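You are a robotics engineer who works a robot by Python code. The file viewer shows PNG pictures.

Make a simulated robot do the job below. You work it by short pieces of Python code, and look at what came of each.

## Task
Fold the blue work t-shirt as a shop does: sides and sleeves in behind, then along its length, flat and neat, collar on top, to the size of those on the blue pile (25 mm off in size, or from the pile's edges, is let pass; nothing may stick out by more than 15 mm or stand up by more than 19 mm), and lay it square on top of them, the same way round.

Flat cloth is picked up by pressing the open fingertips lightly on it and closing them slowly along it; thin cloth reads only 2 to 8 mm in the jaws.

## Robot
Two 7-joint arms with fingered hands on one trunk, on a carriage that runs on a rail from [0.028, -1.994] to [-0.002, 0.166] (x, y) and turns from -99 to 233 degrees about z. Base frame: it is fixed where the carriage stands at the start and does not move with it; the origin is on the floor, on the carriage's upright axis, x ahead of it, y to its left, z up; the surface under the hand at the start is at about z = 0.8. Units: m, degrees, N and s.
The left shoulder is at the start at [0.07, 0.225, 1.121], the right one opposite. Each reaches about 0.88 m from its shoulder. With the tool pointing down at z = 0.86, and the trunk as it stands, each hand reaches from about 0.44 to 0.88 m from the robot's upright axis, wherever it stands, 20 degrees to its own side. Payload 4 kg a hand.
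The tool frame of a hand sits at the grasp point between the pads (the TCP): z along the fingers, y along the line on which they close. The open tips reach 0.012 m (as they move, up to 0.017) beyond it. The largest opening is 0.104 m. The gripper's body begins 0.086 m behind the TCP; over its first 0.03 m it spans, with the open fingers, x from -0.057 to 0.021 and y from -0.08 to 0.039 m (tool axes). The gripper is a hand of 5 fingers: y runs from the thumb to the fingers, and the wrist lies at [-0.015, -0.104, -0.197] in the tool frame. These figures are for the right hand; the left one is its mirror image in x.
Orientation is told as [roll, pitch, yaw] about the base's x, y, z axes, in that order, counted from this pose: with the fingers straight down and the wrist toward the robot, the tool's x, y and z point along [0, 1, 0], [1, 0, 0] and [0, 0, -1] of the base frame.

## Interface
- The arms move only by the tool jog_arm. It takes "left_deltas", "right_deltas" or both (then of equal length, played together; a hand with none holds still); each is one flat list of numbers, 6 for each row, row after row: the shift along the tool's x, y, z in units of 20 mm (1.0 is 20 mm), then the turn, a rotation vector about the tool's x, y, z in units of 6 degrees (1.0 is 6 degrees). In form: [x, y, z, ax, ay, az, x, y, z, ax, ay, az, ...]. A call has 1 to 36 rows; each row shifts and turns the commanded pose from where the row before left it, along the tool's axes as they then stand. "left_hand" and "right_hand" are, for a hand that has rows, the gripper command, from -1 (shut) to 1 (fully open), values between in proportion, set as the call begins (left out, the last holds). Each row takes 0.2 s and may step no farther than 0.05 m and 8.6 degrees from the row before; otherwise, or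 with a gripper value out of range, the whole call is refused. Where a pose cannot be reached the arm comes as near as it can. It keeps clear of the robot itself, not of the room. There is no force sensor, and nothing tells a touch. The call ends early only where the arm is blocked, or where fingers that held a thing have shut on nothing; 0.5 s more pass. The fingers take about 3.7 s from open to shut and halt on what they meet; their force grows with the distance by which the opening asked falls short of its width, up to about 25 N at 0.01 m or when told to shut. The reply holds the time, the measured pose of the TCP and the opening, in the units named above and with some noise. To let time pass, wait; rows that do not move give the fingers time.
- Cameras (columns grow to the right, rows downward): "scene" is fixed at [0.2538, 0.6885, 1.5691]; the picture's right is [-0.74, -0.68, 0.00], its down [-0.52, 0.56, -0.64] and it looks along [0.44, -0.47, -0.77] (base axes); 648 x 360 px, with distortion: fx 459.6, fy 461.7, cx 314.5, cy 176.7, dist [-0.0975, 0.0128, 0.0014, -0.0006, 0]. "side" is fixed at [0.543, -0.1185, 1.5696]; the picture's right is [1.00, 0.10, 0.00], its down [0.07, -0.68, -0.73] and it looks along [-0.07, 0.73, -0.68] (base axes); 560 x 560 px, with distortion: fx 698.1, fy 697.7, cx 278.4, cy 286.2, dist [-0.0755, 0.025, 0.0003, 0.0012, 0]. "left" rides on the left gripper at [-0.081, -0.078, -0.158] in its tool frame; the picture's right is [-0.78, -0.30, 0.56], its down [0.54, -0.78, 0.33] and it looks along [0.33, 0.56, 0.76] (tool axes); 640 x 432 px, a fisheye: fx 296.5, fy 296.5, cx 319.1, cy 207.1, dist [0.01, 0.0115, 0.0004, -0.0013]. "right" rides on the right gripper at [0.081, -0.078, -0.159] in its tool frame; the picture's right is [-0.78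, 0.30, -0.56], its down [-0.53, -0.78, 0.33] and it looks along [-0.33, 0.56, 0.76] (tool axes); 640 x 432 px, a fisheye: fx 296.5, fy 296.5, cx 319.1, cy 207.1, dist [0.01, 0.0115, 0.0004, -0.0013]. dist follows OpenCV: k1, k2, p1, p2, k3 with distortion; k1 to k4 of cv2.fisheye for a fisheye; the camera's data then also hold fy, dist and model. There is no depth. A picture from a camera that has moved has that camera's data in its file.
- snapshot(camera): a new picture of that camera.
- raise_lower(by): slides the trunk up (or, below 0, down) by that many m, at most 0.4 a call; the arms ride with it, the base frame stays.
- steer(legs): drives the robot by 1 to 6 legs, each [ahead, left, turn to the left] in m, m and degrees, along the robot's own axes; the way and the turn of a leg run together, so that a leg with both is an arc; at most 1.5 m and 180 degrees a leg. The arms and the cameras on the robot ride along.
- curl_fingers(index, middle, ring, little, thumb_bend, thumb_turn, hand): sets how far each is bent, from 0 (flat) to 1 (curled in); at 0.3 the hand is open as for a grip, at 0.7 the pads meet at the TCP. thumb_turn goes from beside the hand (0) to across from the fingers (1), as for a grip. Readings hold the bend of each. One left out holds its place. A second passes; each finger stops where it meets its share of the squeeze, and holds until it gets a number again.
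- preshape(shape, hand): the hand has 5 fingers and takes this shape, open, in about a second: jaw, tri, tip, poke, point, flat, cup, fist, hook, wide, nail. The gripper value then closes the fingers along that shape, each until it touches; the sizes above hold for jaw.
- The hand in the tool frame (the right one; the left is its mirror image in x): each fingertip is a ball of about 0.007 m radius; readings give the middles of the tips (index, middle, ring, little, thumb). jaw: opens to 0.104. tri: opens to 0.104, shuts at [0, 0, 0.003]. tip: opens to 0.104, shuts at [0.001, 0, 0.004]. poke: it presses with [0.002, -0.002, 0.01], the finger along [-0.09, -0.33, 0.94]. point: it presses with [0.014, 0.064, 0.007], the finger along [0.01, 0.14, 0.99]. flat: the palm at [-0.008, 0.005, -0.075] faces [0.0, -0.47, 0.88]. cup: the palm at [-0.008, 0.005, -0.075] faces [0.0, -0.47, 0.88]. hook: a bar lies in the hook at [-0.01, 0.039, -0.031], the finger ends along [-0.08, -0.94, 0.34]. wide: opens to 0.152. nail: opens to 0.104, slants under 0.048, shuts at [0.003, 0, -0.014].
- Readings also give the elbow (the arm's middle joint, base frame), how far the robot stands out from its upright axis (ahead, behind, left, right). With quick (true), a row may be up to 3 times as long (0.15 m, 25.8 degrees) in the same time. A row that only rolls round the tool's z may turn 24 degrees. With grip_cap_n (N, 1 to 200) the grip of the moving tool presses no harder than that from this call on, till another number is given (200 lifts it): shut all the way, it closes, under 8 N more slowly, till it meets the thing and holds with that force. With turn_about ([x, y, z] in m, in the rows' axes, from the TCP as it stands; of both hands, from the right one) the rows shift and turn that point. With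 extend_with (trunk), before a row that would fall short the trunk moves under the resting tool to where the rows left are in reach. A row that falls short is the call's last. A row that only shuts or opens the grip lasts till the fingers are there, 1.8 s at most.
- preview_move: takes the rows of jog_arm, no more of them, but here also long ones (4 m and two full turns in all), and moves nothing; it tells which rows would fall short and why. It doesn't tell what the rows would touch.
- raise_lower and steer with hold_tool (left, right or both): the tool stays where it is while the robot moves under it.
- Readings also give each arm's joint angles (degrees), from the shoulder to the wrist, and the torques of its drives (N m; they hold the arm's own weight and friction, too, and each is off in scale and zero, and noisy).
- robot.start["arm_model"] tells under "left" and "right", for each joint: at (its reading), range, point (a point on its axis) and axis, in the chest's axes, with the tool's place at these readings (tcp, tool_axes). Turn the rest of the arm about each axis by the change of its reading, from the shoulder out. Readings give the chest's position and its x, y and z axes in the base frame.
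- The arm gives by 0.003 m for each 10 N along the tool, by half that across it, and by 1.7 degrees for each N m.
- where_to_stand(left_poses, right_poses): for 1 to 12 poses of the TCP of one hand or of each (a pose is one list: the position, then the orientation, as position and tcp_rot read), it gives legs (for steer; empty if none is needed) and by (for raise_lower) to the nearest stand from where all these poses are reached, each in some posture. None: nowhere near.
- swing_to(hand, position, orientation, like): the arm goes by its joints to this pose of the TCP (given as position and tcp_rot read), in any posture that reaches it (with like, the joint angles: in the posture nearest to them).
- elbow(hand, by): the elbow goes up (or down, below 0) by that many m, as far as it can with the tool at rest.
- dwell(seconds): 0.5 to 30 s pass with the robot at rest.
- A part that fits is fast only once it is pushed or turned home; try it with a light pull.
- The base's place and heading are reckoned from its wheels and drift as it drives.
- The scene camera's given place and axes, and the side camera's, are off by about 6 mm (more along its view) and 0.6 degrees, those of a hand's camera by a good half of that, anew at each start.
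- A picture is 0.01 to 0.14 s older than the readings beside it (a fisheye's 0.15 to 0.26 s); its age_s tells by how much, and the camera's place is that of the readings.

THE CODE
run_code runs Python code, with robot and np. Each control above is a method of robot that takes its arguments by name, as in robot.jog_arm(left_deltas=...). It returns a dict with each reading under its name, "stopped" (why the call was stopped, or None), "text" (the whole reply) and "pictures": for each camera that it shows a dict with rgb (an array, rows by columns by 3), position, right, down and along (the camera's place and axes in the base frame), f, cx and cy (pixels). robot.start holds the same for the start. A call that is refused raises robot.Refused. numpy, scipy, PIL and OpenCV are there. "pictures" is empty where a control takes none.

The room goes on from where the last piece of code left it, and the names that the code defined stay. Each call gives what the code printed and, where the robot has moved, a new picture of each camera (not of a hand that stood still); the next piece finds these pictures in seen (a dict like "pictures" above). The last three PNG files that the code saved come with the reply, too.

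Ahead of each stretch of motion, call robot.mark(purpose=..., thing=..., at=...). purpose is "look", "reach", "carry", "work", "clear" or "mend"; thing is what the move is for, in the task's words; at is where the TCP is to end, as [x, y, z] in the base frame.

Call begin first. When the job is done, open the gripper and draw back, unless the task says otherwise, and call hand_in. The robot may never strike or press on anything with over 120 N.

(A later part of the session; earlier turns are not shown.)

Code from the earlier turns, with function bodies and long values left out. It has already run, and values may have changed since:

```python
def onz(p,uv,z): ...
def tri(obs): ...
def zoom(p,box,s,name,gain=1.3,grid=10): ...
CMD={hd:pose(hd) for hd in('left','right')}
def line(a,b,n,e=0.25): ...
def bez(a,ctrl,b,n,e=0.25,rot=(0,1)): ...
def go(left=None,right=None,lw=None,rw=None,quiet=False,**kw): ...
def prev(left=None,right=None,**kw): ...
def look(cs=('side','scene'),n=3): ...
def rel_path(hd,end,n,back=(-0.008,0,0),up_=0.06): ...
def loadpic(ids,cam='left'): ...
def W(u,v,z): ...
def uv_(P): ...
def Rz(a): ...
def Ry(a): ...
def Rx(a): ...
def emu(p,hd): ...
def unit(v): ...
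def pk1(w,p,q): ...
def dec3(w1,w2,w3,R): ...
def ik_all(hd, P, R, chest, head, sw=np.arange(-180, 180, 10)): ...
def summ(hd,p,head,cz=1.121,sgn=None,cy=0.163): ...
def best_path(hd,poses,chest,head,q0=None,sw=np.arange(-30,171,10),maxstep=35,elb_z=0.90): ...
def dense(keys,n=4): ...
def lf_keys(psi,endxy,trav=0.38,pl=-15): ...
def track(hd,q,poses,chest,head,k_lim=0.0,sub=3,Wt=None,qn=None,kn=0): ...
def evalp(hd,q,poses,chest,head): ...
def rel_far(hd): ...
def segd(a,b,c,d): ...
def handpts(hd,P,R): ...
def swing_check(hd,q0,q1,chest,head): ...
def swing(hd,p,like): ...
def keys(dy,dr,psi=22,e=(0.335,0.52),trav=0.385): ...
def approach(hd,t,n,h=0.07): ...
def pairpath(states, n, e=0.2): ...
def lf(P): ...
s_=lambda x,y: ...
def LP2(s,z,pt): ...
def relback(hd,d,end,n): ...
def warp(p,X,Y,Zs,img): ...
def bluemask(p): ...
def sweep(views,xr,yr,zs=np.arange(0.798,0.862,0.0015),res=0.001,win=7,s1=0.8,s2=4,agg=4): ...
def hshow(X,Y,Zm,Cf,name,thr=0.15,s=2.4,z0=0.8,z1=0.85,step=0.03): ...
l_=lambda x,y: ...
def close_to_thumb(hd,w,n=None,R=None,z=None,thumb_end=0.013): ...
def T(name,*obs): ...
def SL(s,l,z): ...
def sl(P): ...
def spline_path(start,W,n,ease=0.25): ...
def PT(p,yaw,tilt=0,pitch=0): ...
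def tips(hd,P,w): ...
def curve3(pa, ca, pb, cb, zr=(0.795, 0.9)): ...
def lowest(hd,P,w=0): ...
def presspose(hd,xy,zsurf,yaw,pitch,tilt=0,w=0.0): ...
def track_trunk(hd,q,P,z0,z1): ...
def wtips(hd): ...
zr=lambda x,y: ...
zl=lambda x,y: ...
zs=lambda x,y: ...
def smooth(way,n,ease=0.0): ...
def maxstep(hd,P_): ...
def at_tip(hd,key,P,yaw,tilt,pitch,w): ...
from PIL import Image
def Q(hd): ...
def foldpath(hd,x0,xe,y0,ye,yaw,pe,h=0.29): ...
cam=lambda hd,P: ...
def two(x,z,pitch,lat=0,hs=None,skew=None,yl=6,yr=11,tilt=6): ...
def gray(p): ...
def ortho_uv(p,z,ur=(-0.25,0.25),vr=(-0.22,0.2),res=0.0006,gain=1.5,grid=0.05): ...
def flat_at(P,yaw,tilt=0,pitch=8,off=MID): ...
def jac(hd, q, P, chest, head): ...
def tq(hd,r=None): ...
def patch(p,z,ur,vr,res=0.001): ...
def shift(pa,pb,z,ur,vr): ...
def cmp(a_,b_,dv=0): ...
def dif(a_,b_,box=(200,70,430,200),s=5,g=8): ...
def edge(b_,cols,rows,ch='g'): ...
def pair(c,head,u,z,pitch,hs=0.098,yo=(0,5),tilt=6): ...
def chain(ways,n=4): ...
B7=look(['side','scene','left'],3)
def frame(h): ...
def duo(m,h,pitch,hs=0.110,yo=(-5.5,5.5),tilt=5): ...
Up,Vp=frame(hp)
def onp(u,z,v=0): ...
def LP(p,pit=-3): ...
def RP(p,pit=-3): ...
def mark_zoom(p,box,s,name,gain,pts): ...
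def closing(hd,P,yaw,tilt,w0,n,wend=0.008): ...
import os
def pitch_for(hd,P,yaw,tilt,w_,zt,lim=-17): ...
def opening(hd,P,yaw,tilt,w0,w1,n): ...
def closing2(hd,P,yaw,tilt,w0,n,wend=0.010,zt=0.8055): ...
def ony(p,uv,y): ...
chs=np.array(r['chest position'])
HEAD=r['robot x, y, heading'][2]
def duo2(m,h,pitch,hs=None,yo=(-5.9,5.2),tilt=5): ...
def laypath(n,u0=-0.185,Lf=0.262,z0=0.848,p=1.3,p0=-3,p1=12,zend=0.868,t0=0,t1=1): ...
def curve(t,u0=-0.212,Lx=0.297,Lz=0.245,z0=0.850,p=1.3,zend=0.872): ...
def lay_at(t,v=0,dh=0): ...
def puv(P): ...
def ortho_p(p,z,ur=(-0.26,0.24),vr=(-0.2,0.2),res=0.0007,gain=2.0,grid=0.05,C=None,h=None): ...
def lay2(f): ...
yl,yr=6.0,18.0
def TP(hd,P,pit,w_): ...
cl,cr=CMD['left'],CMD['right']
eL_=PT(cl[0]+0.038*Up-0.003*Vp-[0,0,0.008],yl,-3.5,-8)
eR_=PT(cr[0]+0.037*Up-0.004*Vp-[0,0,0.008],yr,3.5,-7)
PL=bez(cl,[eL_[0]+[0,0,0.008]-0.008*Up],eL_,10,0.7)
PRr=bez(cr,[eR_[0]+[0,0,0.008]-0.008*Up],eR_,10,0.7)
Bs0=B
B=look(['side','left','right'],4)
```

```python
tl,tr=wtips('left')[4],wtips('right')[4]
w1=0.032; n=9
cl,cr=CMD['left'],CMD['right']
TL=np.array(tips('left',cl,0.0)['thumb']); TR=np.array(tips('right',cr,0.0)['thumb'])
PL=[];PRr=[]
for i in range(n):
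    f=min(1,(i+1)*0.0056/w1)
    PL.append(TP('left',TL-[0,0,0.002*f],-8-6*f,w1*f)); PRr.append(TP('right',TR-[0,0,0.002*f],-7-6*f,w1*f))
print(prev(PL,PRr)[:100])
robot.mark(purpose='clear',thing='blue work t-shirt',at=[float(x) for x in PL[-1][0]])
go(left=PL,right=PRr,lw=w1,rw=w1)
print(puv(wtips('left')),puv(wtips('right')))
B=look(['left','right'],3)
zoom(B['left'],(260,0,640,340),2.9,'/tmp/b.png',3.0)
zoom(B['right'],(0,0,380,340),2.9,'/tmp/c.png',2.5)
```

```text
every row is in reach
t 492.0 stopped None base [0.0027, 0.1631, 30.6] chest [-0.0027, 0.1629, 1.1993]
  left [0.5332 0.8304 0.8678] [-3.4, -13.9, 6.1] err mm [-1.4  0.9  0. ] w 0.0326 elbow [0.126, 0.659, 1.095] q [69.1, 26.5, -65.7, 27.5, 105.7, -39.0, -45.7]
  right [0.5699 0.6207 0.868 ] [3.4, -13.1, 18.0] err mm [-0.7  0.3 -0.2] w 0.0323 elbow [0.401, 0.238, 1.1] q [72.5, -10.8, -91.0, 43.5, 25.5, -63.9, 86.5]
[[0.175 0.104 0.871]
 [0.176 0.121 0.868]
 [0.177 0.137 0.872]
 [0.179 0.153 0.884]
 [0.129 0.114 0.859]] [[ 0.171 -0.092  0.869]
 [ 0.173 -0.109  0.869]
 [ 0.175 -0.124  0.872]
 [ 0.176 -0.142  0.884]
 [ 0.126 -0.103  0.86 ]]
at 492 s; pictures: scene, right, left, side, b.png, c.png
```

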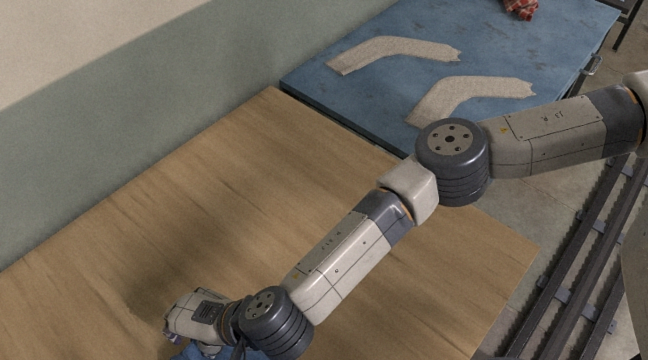

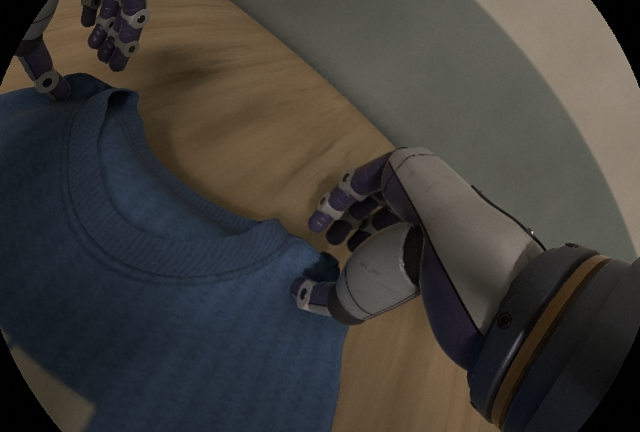

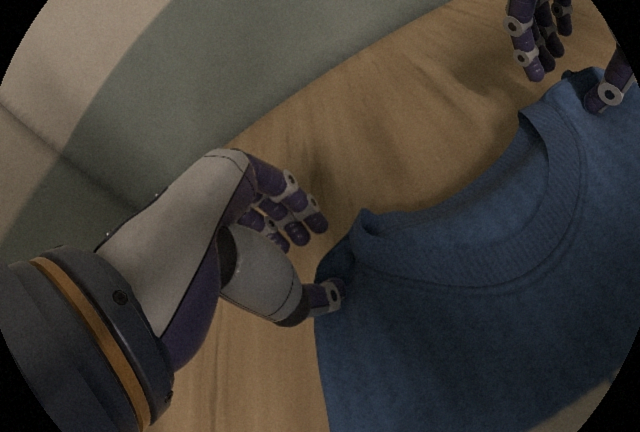

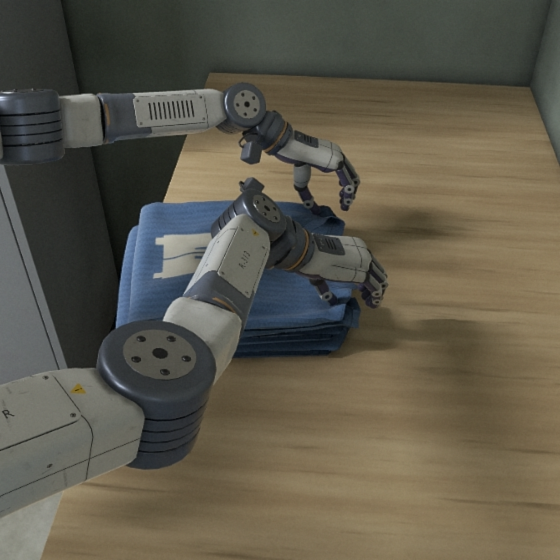

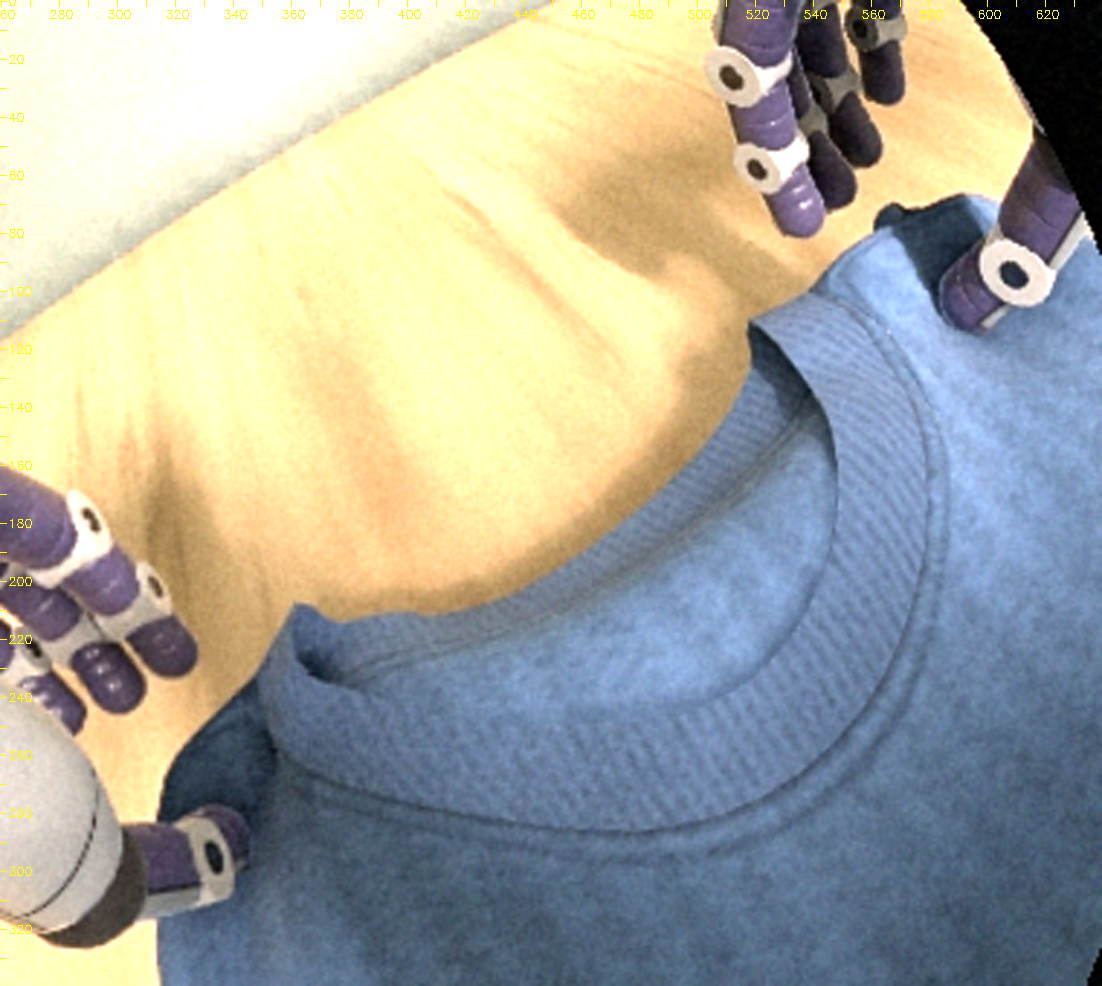

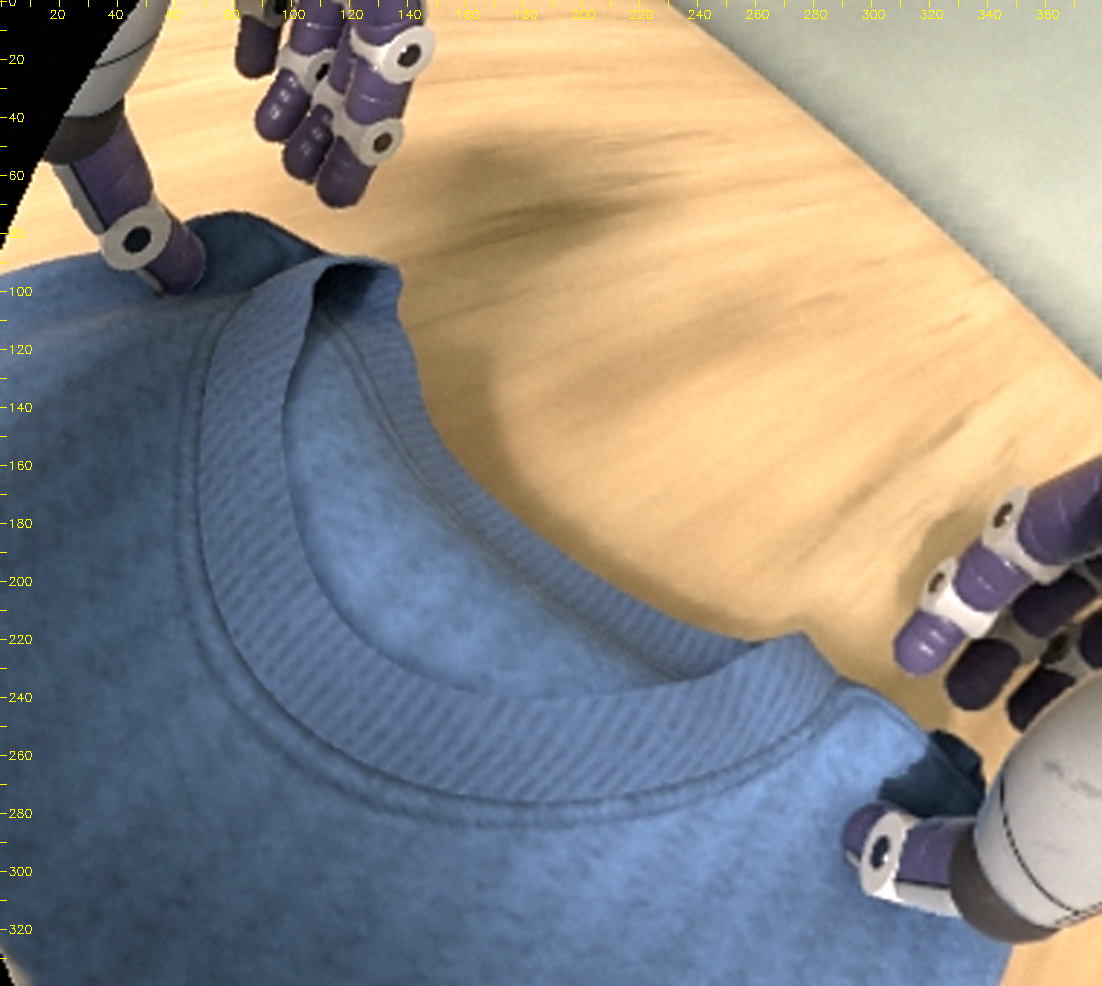

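```python
cl,cr=CMD['left'],CMD['right']
eL_=PT(onp(-0.03,0.985,0.19),6,-3,8); eR_=PT(onp(-0.02,0.985,-0.19),18,3,8)
PL=bez(cl,[cl[0]+[0,0,0.08]],eL_,10,0.6,rot=(0.2,1)); PRr=bez(cr,[cr[0]+[0,0,0.08]],eR_,10,0.6,rot=(0.2,1))
print(maxstep('left',PL),prev(PL,PRr)[:200])
robot.mark(purpose='clear',thing='blue work t-shirt',at=[float(x) for x in PL[-1][0]])
go(left=PL,right=PRr)
B=look(['side','scene','left','right'],6)
Image.fromarray(np.hstack([ortho_p(B[k],0.858,ur=(-0.22,0.22),gain=g) for k,g in (('left',2.8),('right',2.2))])).save('/tmp/a.png')
zoom(B['left'],(280,0,640,432),2.5,'/tmp/b.png',2.8)
zoom(B['right'],(0,0,360,432),2.5,'/tmp/c.png',2.3)
```

```text
(np.float64(0.04004710749683061), np.float64(4.459211570576854)) every row is in reach
t 494.5 stopped None base [0.0027, 0.1631, 30.6] chest [-0.0027, 0.1629, 1.1991]
  left [0.3386 0.8738 0.9844] [-2.9, 7.9, 6.1] err mm [-1.6  0.7 -0.6] w 0.0326 elbow [-0.017, 0.73, 1.18] q [83.9, 55.5, -80.0, 60.2, 97.7, -66.3, -21.8]
  right [0.4199 0.5024 0.9855] [2.8, 7.9, 17.9] err mm [-0.7  0.8  0.5] w 0.0323 elbow [0.4701, 0.161, 1.142] q [79.6, 6.5, -79.0, 92.5, 50.3, -100.0, 92.9]
at 494 s; pictures: scene, right, left, side, a.png, b.png, c.png
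```

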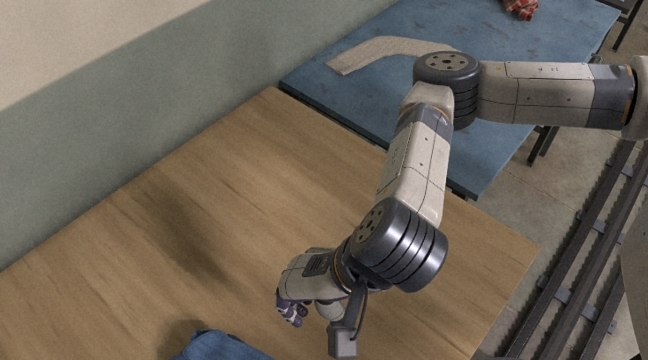

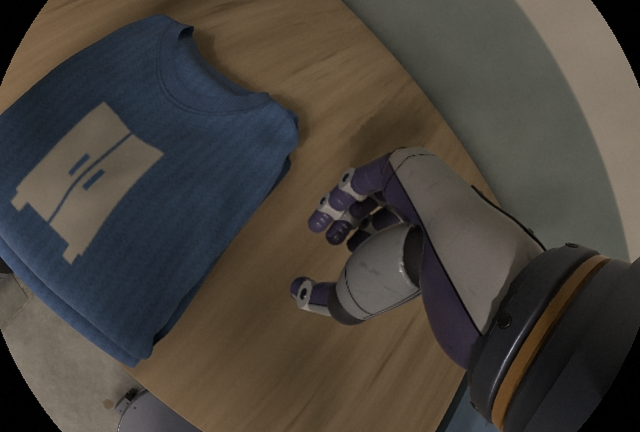

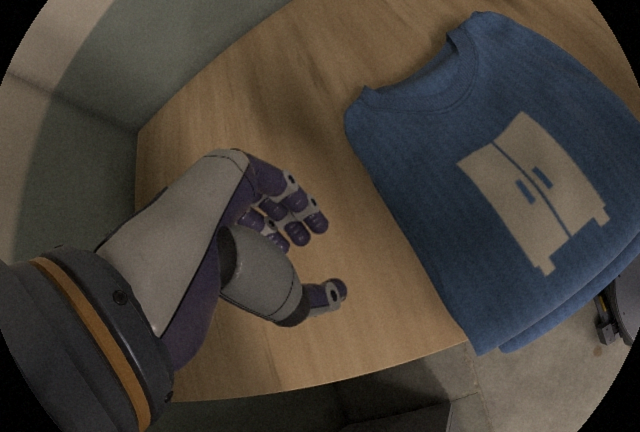

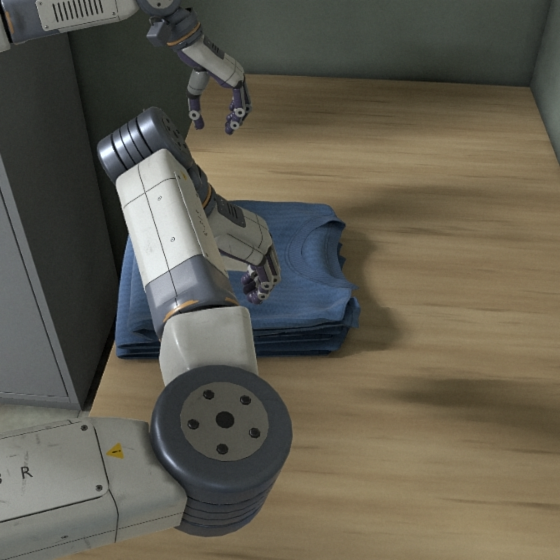

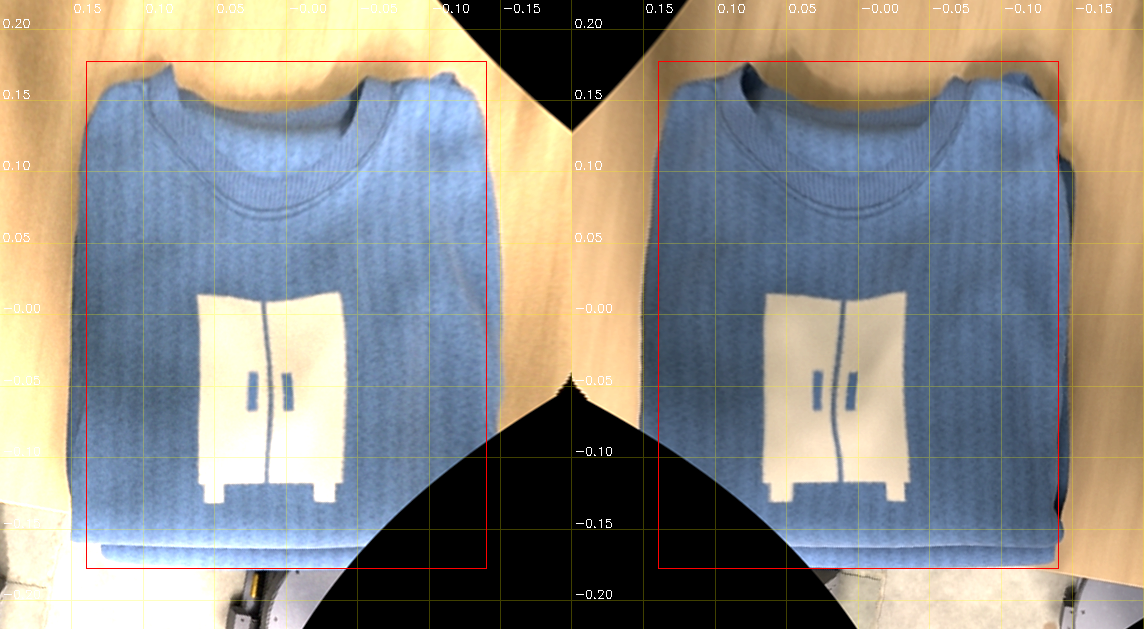

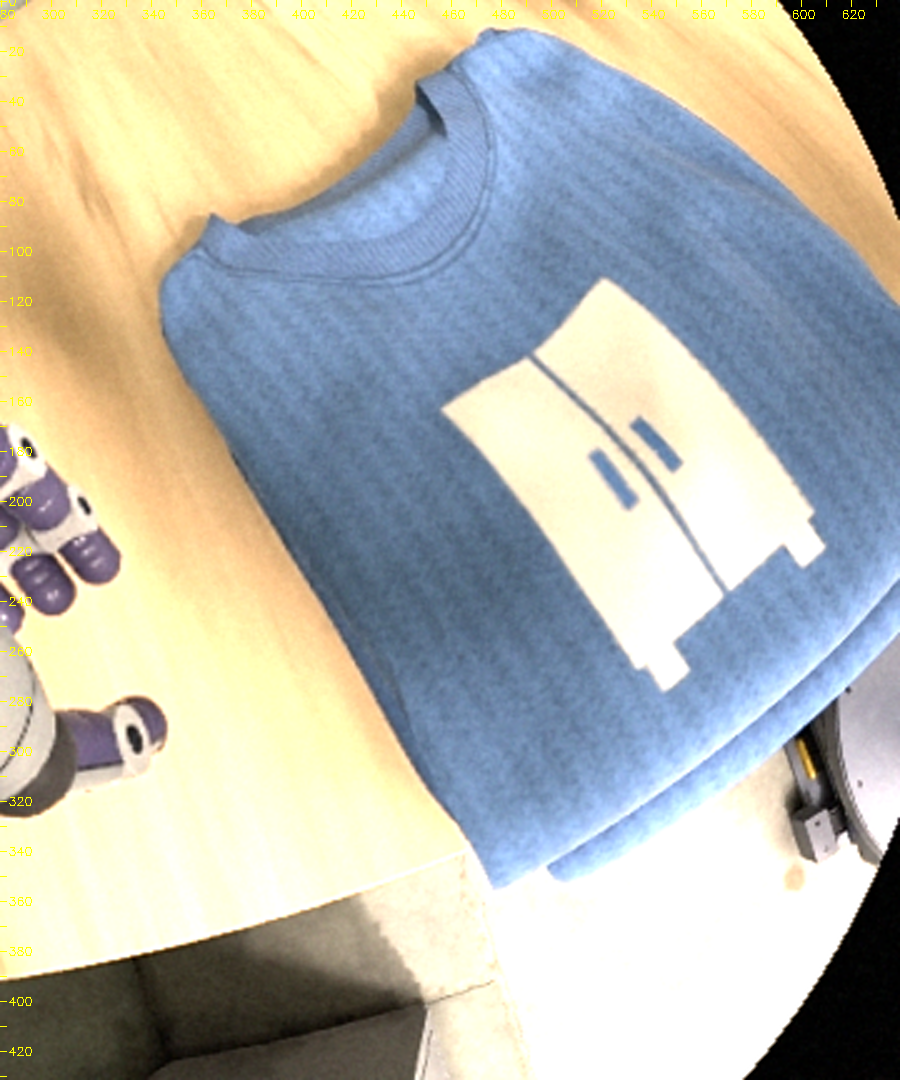

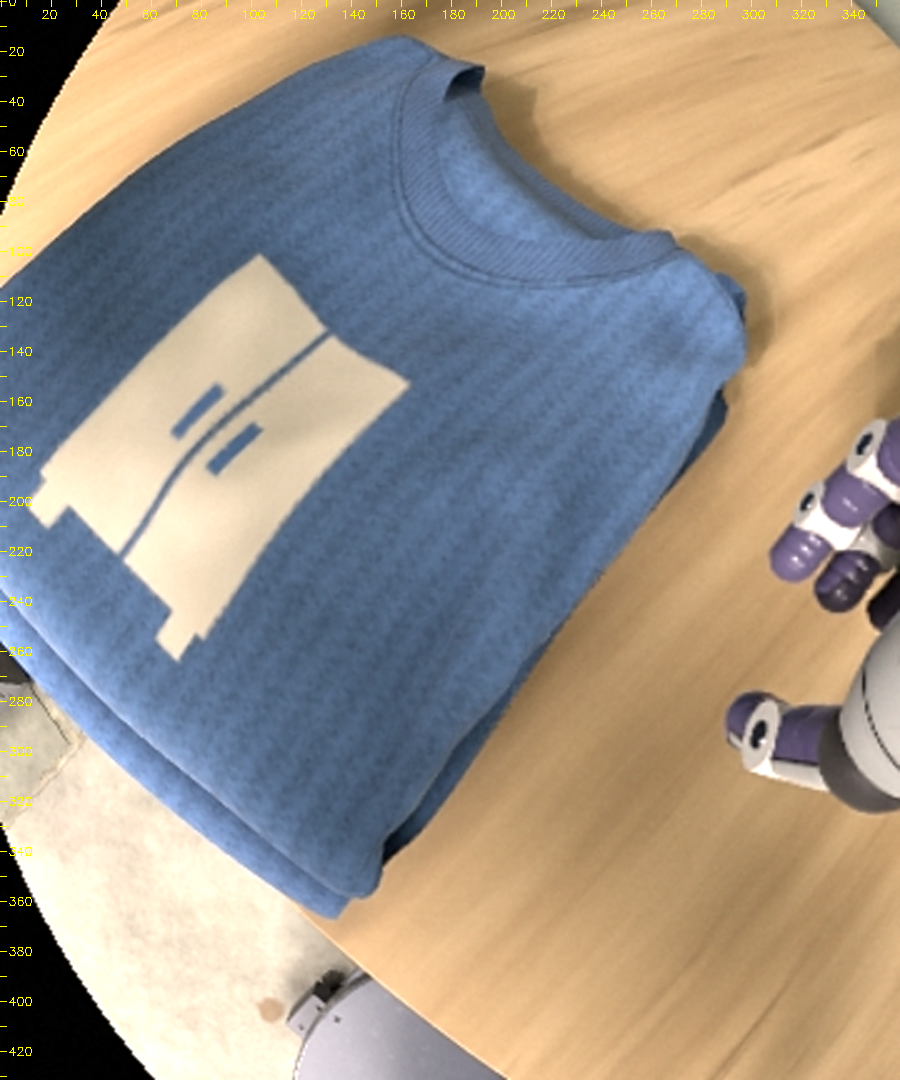

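```python
for nm,a_,b_ in (('collar L',(364,85),(193,26)),('collar R',(445,33),(267,92)),('print TL',(455,163),(104,101)),('print TR',(520,111),(163,153)),('print Tmid',(491,142),(131,133)),('print Bmid',(569,236),(49,222)),('leg L',(545,276),(19,211)),('leg R',(608,218),(71,264)),('handle L',(524,191),(79,164)),('handle R',(541,177),(93,180))):
    r_=tri([(B['left'],a_),(B['right'],b_)]); print(nm,puv(r_[0]),r_[1])
X,Y,Zm,Cf=sweep([B['left'],B['right']],(0.19,0.62),(0.50,0.89),np.arange(0.815,0.895,0.001),0.001)[:4]
hshow(X,Y,Zm,Cf,'/tmp/a.png',s=2.6,z0=0.8355,z1=0.8855,step=0.02)
zoom(B['side'],(100,180,380,380),4,'/tmp/b.png',2.0)
```

```text
collar L [[0.18  0.08  0.854]] [0.0003, 0.0003]
collar R [[ 0.18  -0.064  0.842]] [0.0, 0.0]
print TL [[0.015 0.063 0.859]] [0.0003, 0.0003]
print TR [[ 0.015 -0.034  0.862]] [0.0001, 0.0001]
print Tmid [[0.012 0.014 0.85 ]] [0.0, 0.0]
print Bmid [[-0.116  0.013  0.855]] [0.0003, 0.0003]
leg L [[-0.133  0.054  0.844]] [0.0003, 0.0003]
leg R [[-0.13  -0.033  0.857]] [0.0003, 0.0003]
handle L [[-0.054  0.026  0.863]] [0.0003, 0.0003]
handle R [[-0.054  0.002  0.863]] [0.0005, 0.0005]
at 494 s; pictures: a.png, b.png
```

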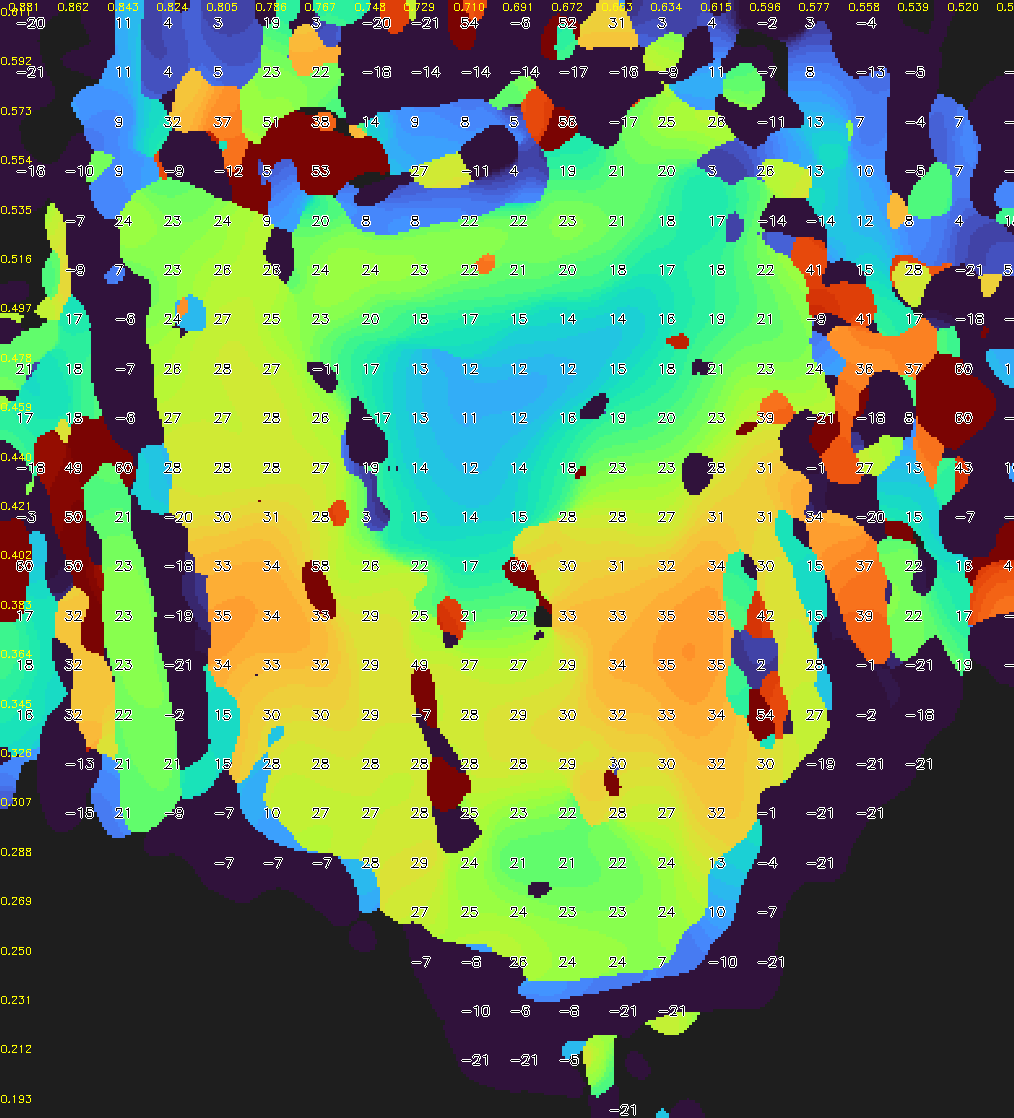

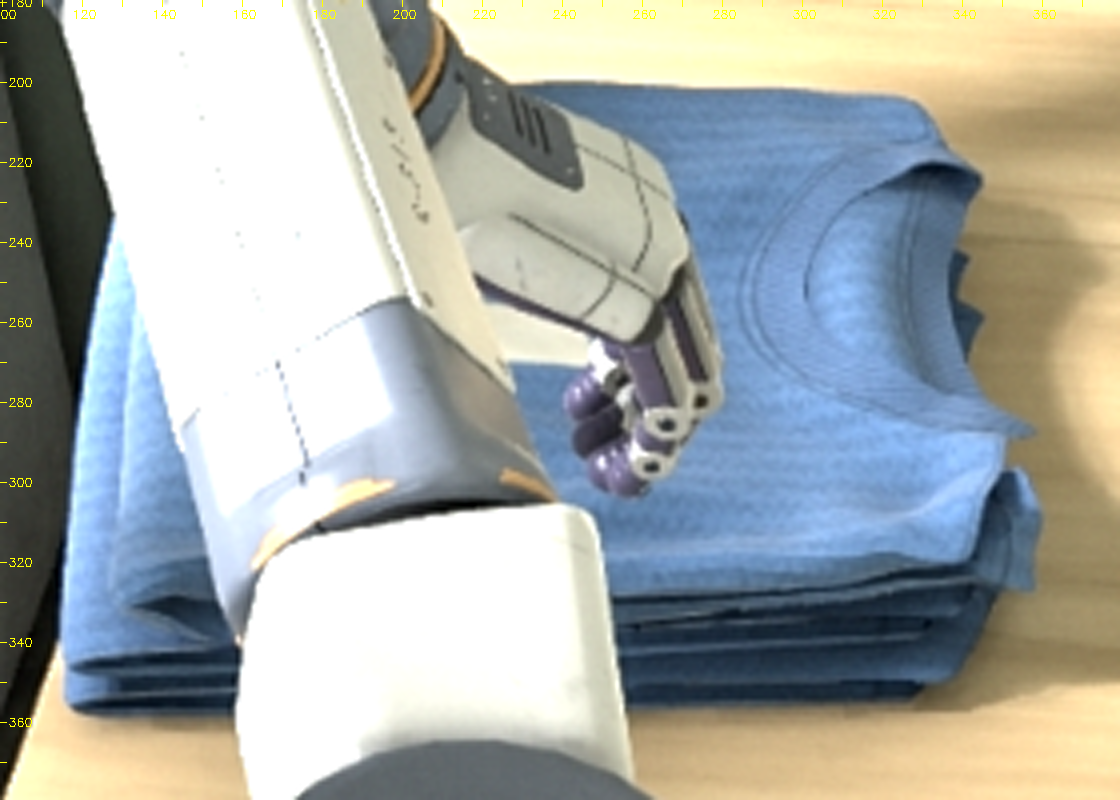

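```python
w=0.104
a=at_tip('left','thumb',onp(-0.122,0.851,0.182),13.5,-5,0,w); e=at_tip('left','thumb',onp(-0.122,0.851,0.1505),13.5,-5,0,w)
print(puv(list(tips('left',e,w).values())))
c=CMD['left']
PL=bez(c,[a[0]+0.03*Vp+[0,0,0.05]],a,10,0.5,rot=(0,0.8))+line(a,e,6,0.6)
print(maxstep('left',PL),prev(PL,None)[:200],evalp('left',Q('left'),PL,chs,HEAD)[:2])
Bt0=B
robot.mark(purpose='work',thing='blue work t-shirt',at=[float(x) for x in e[0]])
go(left=PL,lw=w)
print(puv(wtips('left')))
B=look(['side','left','right'],4)
Image.fromarray(np.hstack([ortho_p(b_['right'],0.858,ur=(-0.22,0.22),gain=2.2) for b_ in (Bt0,B)])).save('/tmp/a.png')
```

```text
[[-0.002  0.15   0.85 ]
 [-0.003  0.167  0.849]
 [-0.002  0.185  0.852]
 [-0.002  0.201  0.863]
 [-0.122  0.15   0.851]]
(np.float64(0.022608000990755075), np.float64(2.279969936131447)) every row is in reach (np.float64(49.40509468674462), np.float64(1.165215613762732e-12))
t 498.0 stopped None base [0.0027, 0.1631, 30.6] chest [-0.0027, 0.1629, 1.1996]
  left [0.3148 0.8326 0.8535] [-4.9, 0.2, 13.6] err mm [-1.7  0.9 -0.5] w 0.0966 elbow [-0.081, 0.726, 1.137] q [66.5, 64.5, -82.4, 77.3, 93.5, -38.4, -8.6]
[[-0.009  0.151  0.85 ]
 [-0.004  0.168  0.849]
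 [-0.005  0.185  0.851]
 [-0.011  0.201  0.867]
 [-0.122  0.152  0.853]]
at 502 s; pictures: scene, left, side, a.png
```

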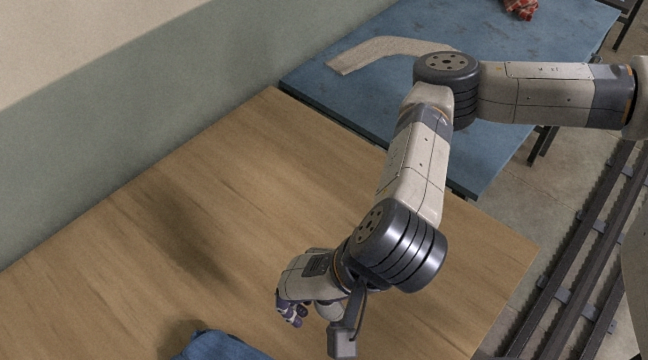

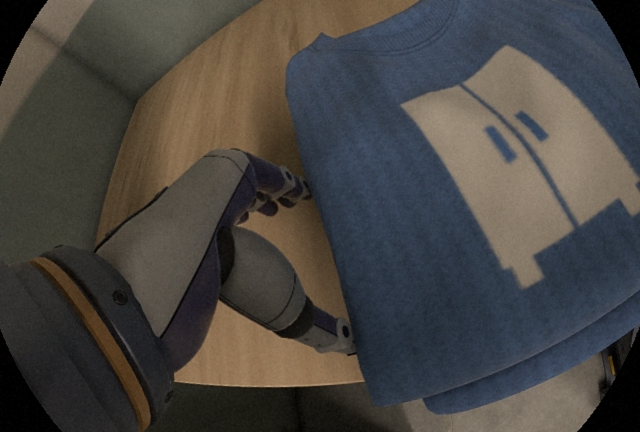

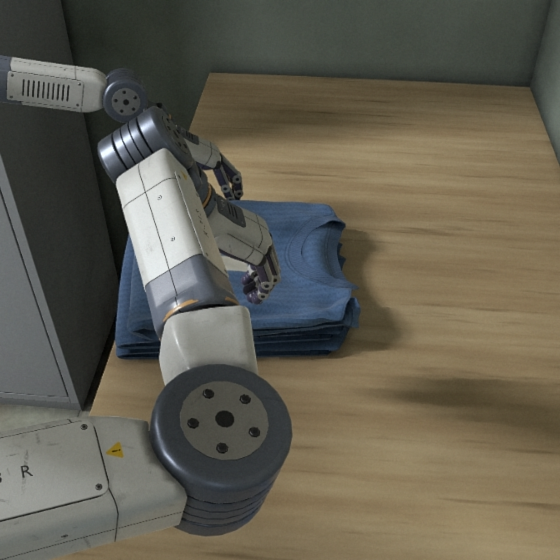

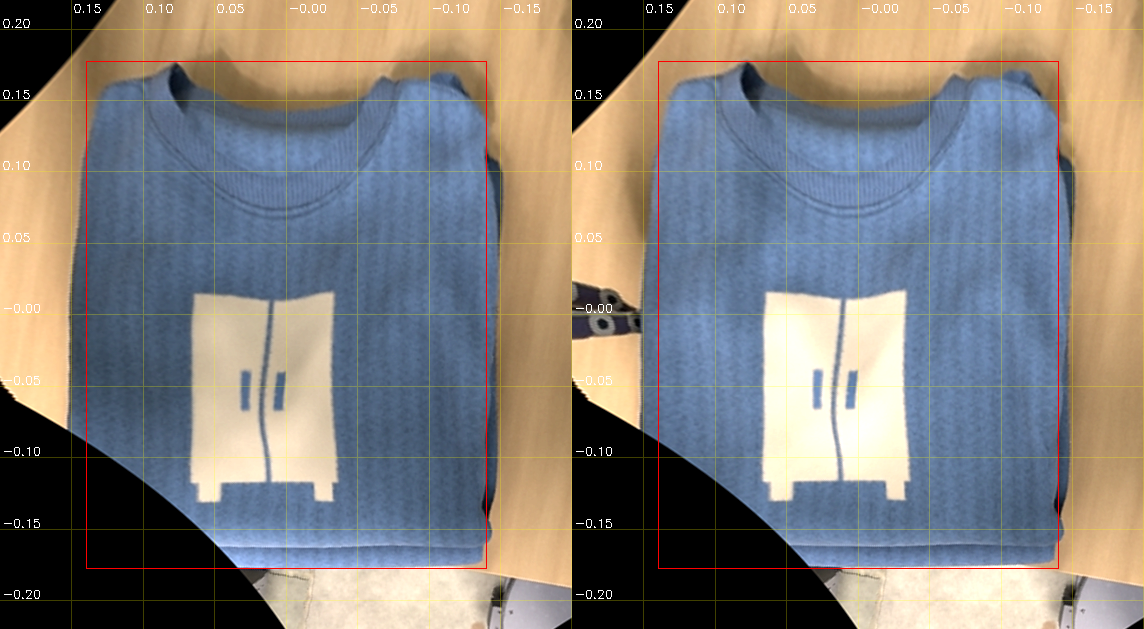

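```python
a=mark_zoom(B['left'],(270,150,470,430),3.6,'/tmp/t.png',3.0,wtips('left'))
b=mark_zoom(Bt0['left'],(400,220,600,432),3.6,'/tmp/t.png',3.0,wtips('left'))
H=max(a.shape[0],b.shape[0]); pad=lambda x:np.pad(x,((0,H-x.shape[0]),(0,0),(0,0)))
Image.fromarray(np.hstack([pad(a),pad(b)])).save('/tmp/a.png'); os.remove('/tmp/t.png')
print(puv(B['left']['position']),puv(Bt0['left']['position']))
for nm,a_,b_ in (('packet corner',(376,404),(476,355)),('slab corner',(426,407),(499,348)),('print TL',(401,104),(455,163)),('leg',(523,289),(545,276))):
    r_=tri([(B['left'],a_),(Bt0['left'],b_)]); print(nm,puv(r_[0]),r_[1])
Image.fromarray(np.hstack([ortho_p(b_['left'],z,ur=(-0.2,0.2),vr=(0.05,0.2),res=0.0005,gain=3,grid=0.01*2) for z in (0.85,0.865) for b_ in (Bt0,B)])).save('/tmp/b.png')
```

```text
[[-0.137  0.088  1.019]] [[-0.092  0.127  1.156]]
packet corner [[-0.158  0.152  0.853]] [0.0, 0.0]
slab corner [[-0.171  0.13   0.832]] [0.0013, 0.0013]
print TL [[0.014 0.062 0.86 ]] [0.0007, 0.0007]
leg [[-0.131  0.057  0.86 ]] [0.0002, 0.0002]
at 502 s; pictures: a.png, b.png
```

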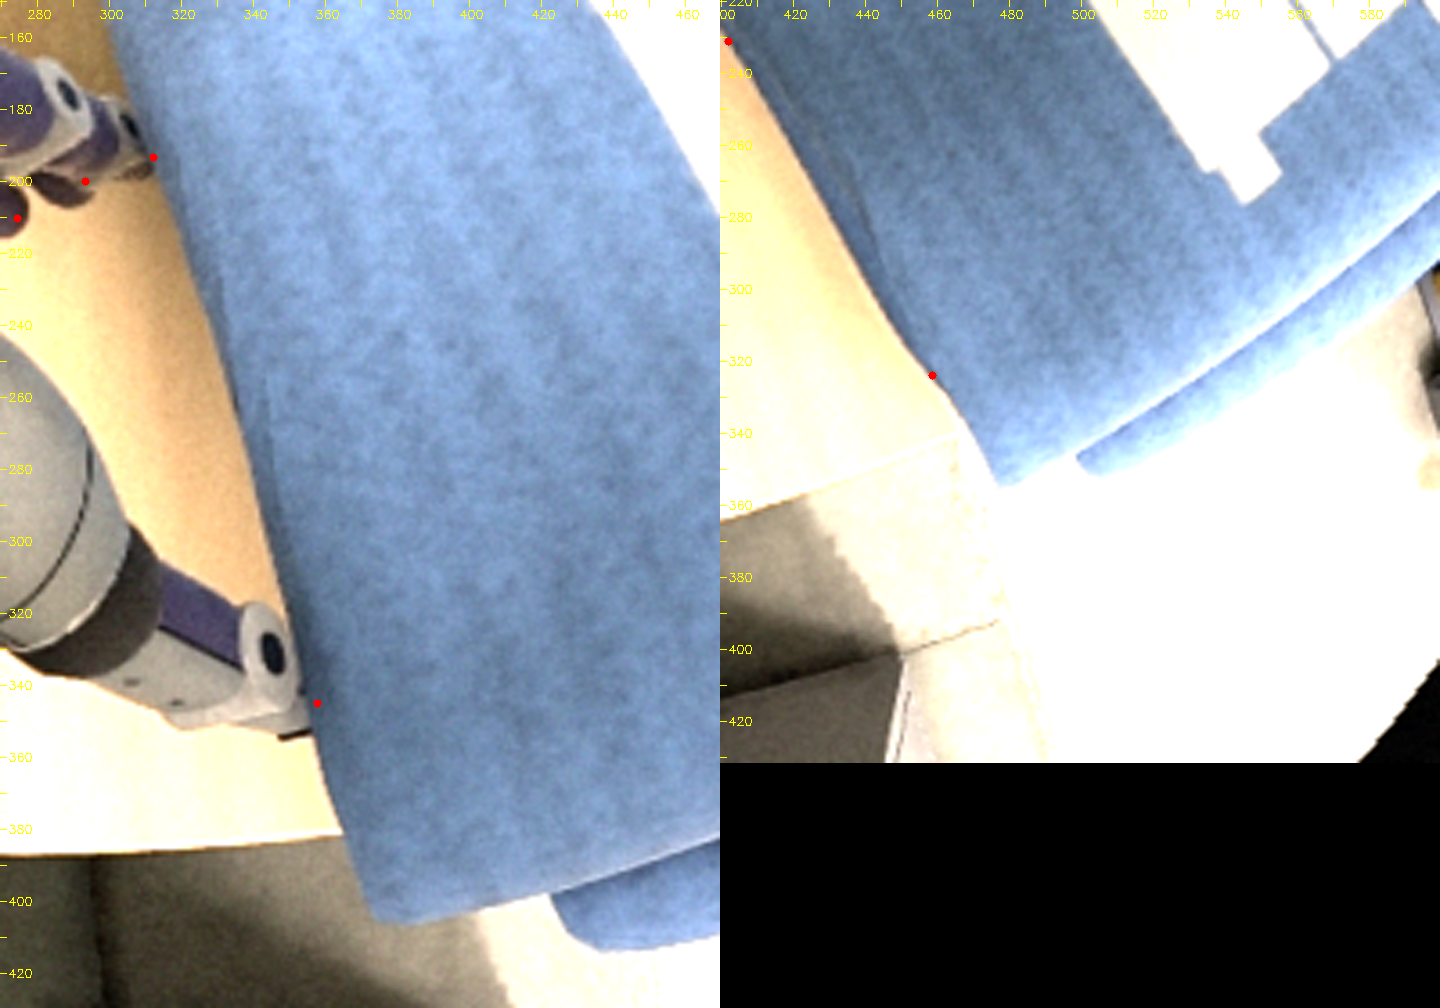

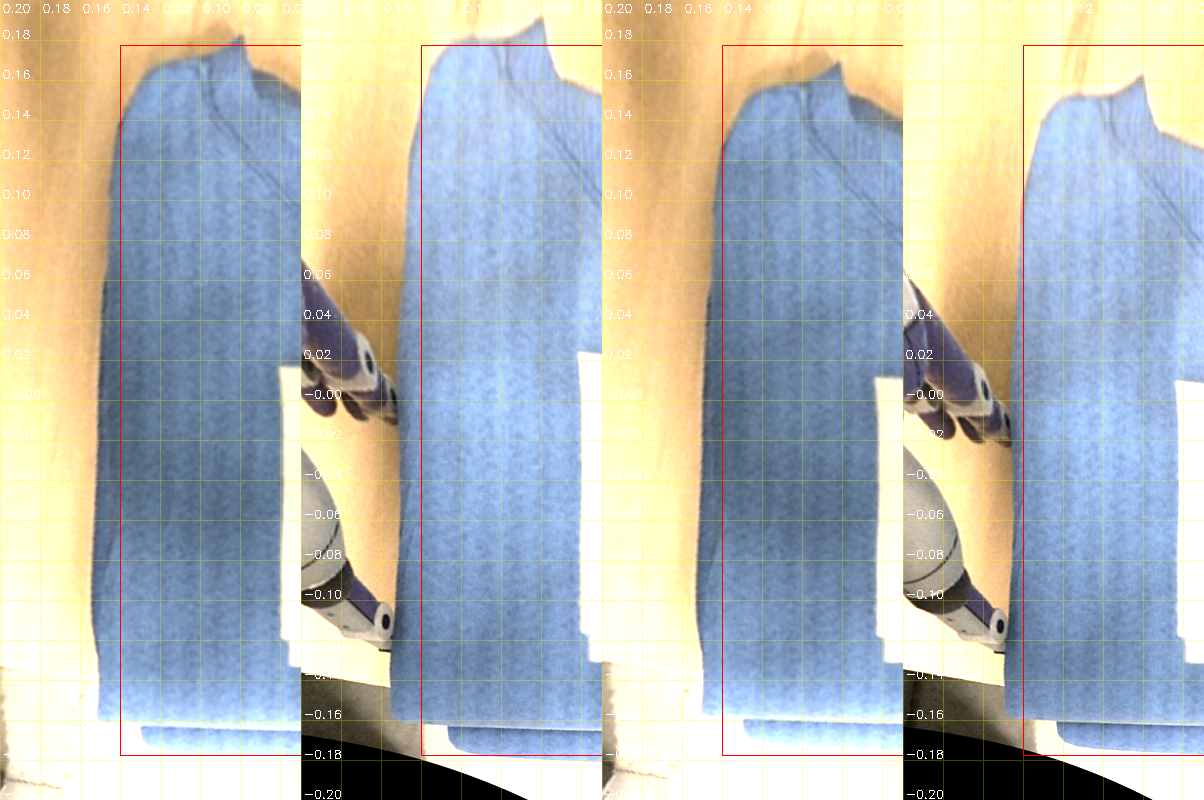

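```python
c=CMD['left']
e=at_tip('left','thumb',onp(-0.123,0.852,0.1365),14.5,-3,0,w)
print(puv(list(tips('left',e,w).values())))
robot.mark(purpose='work',thing='blue work t-shirt',at=[float(x) for x in e[0]])
go(left=line(c,e,5,0.6))
print(puv(wtips('left')))
Bt1=B
B=look(['side','left','right'],4)
Image.fromarray(np.hstack([ortho_p(b_['right'],0.858,ur=(-0.22,0.22),gain=2.2) for b_ in (Bt0,B)])).save('/tmp/a.png')
Image.fromarray(np.hstack([ortho_p(b_['left'],0.855,ur=(-0.2,0.2),vr=(-0.1,0.2),res=0.0005,gain=3,grid=0.02) for b_ in (Bt1,B)])).save('/tmp/b.png')
```

```text
[[-0.003  0.138  0.851]
 [-0.004  0.155  0.85 ]
 [-0.004  0.173  0.854]
 [-0.004  0.188  0.866]
 [-0.123  0.137  0.852]]
t 504.2 stopped None base [0.0027, 0.1631, 30.6] chest [-0.0026, 0.163, 1.1996]
  left [0.3167 0.8194 0.8545] [-3.0, 0.0, 14.4] err mm [-1.1  0.7 -0.5] w 0.0966 elbow [-0.085, 0.726, 1.14] q [67.2, 65.4, -83.8, 82.1, 85.7, -37.2, -0.1]
[[-0.008  0.14   0.851]
 [-0.005  0.156  0.85 ]
 [-0.006  0.173  0.853]
 [-0.011  0.189  0.87 ]
 [-0.122  0.138  0.854]]
at 508 s; pictures: scene, left, side, a.png, b.png
```

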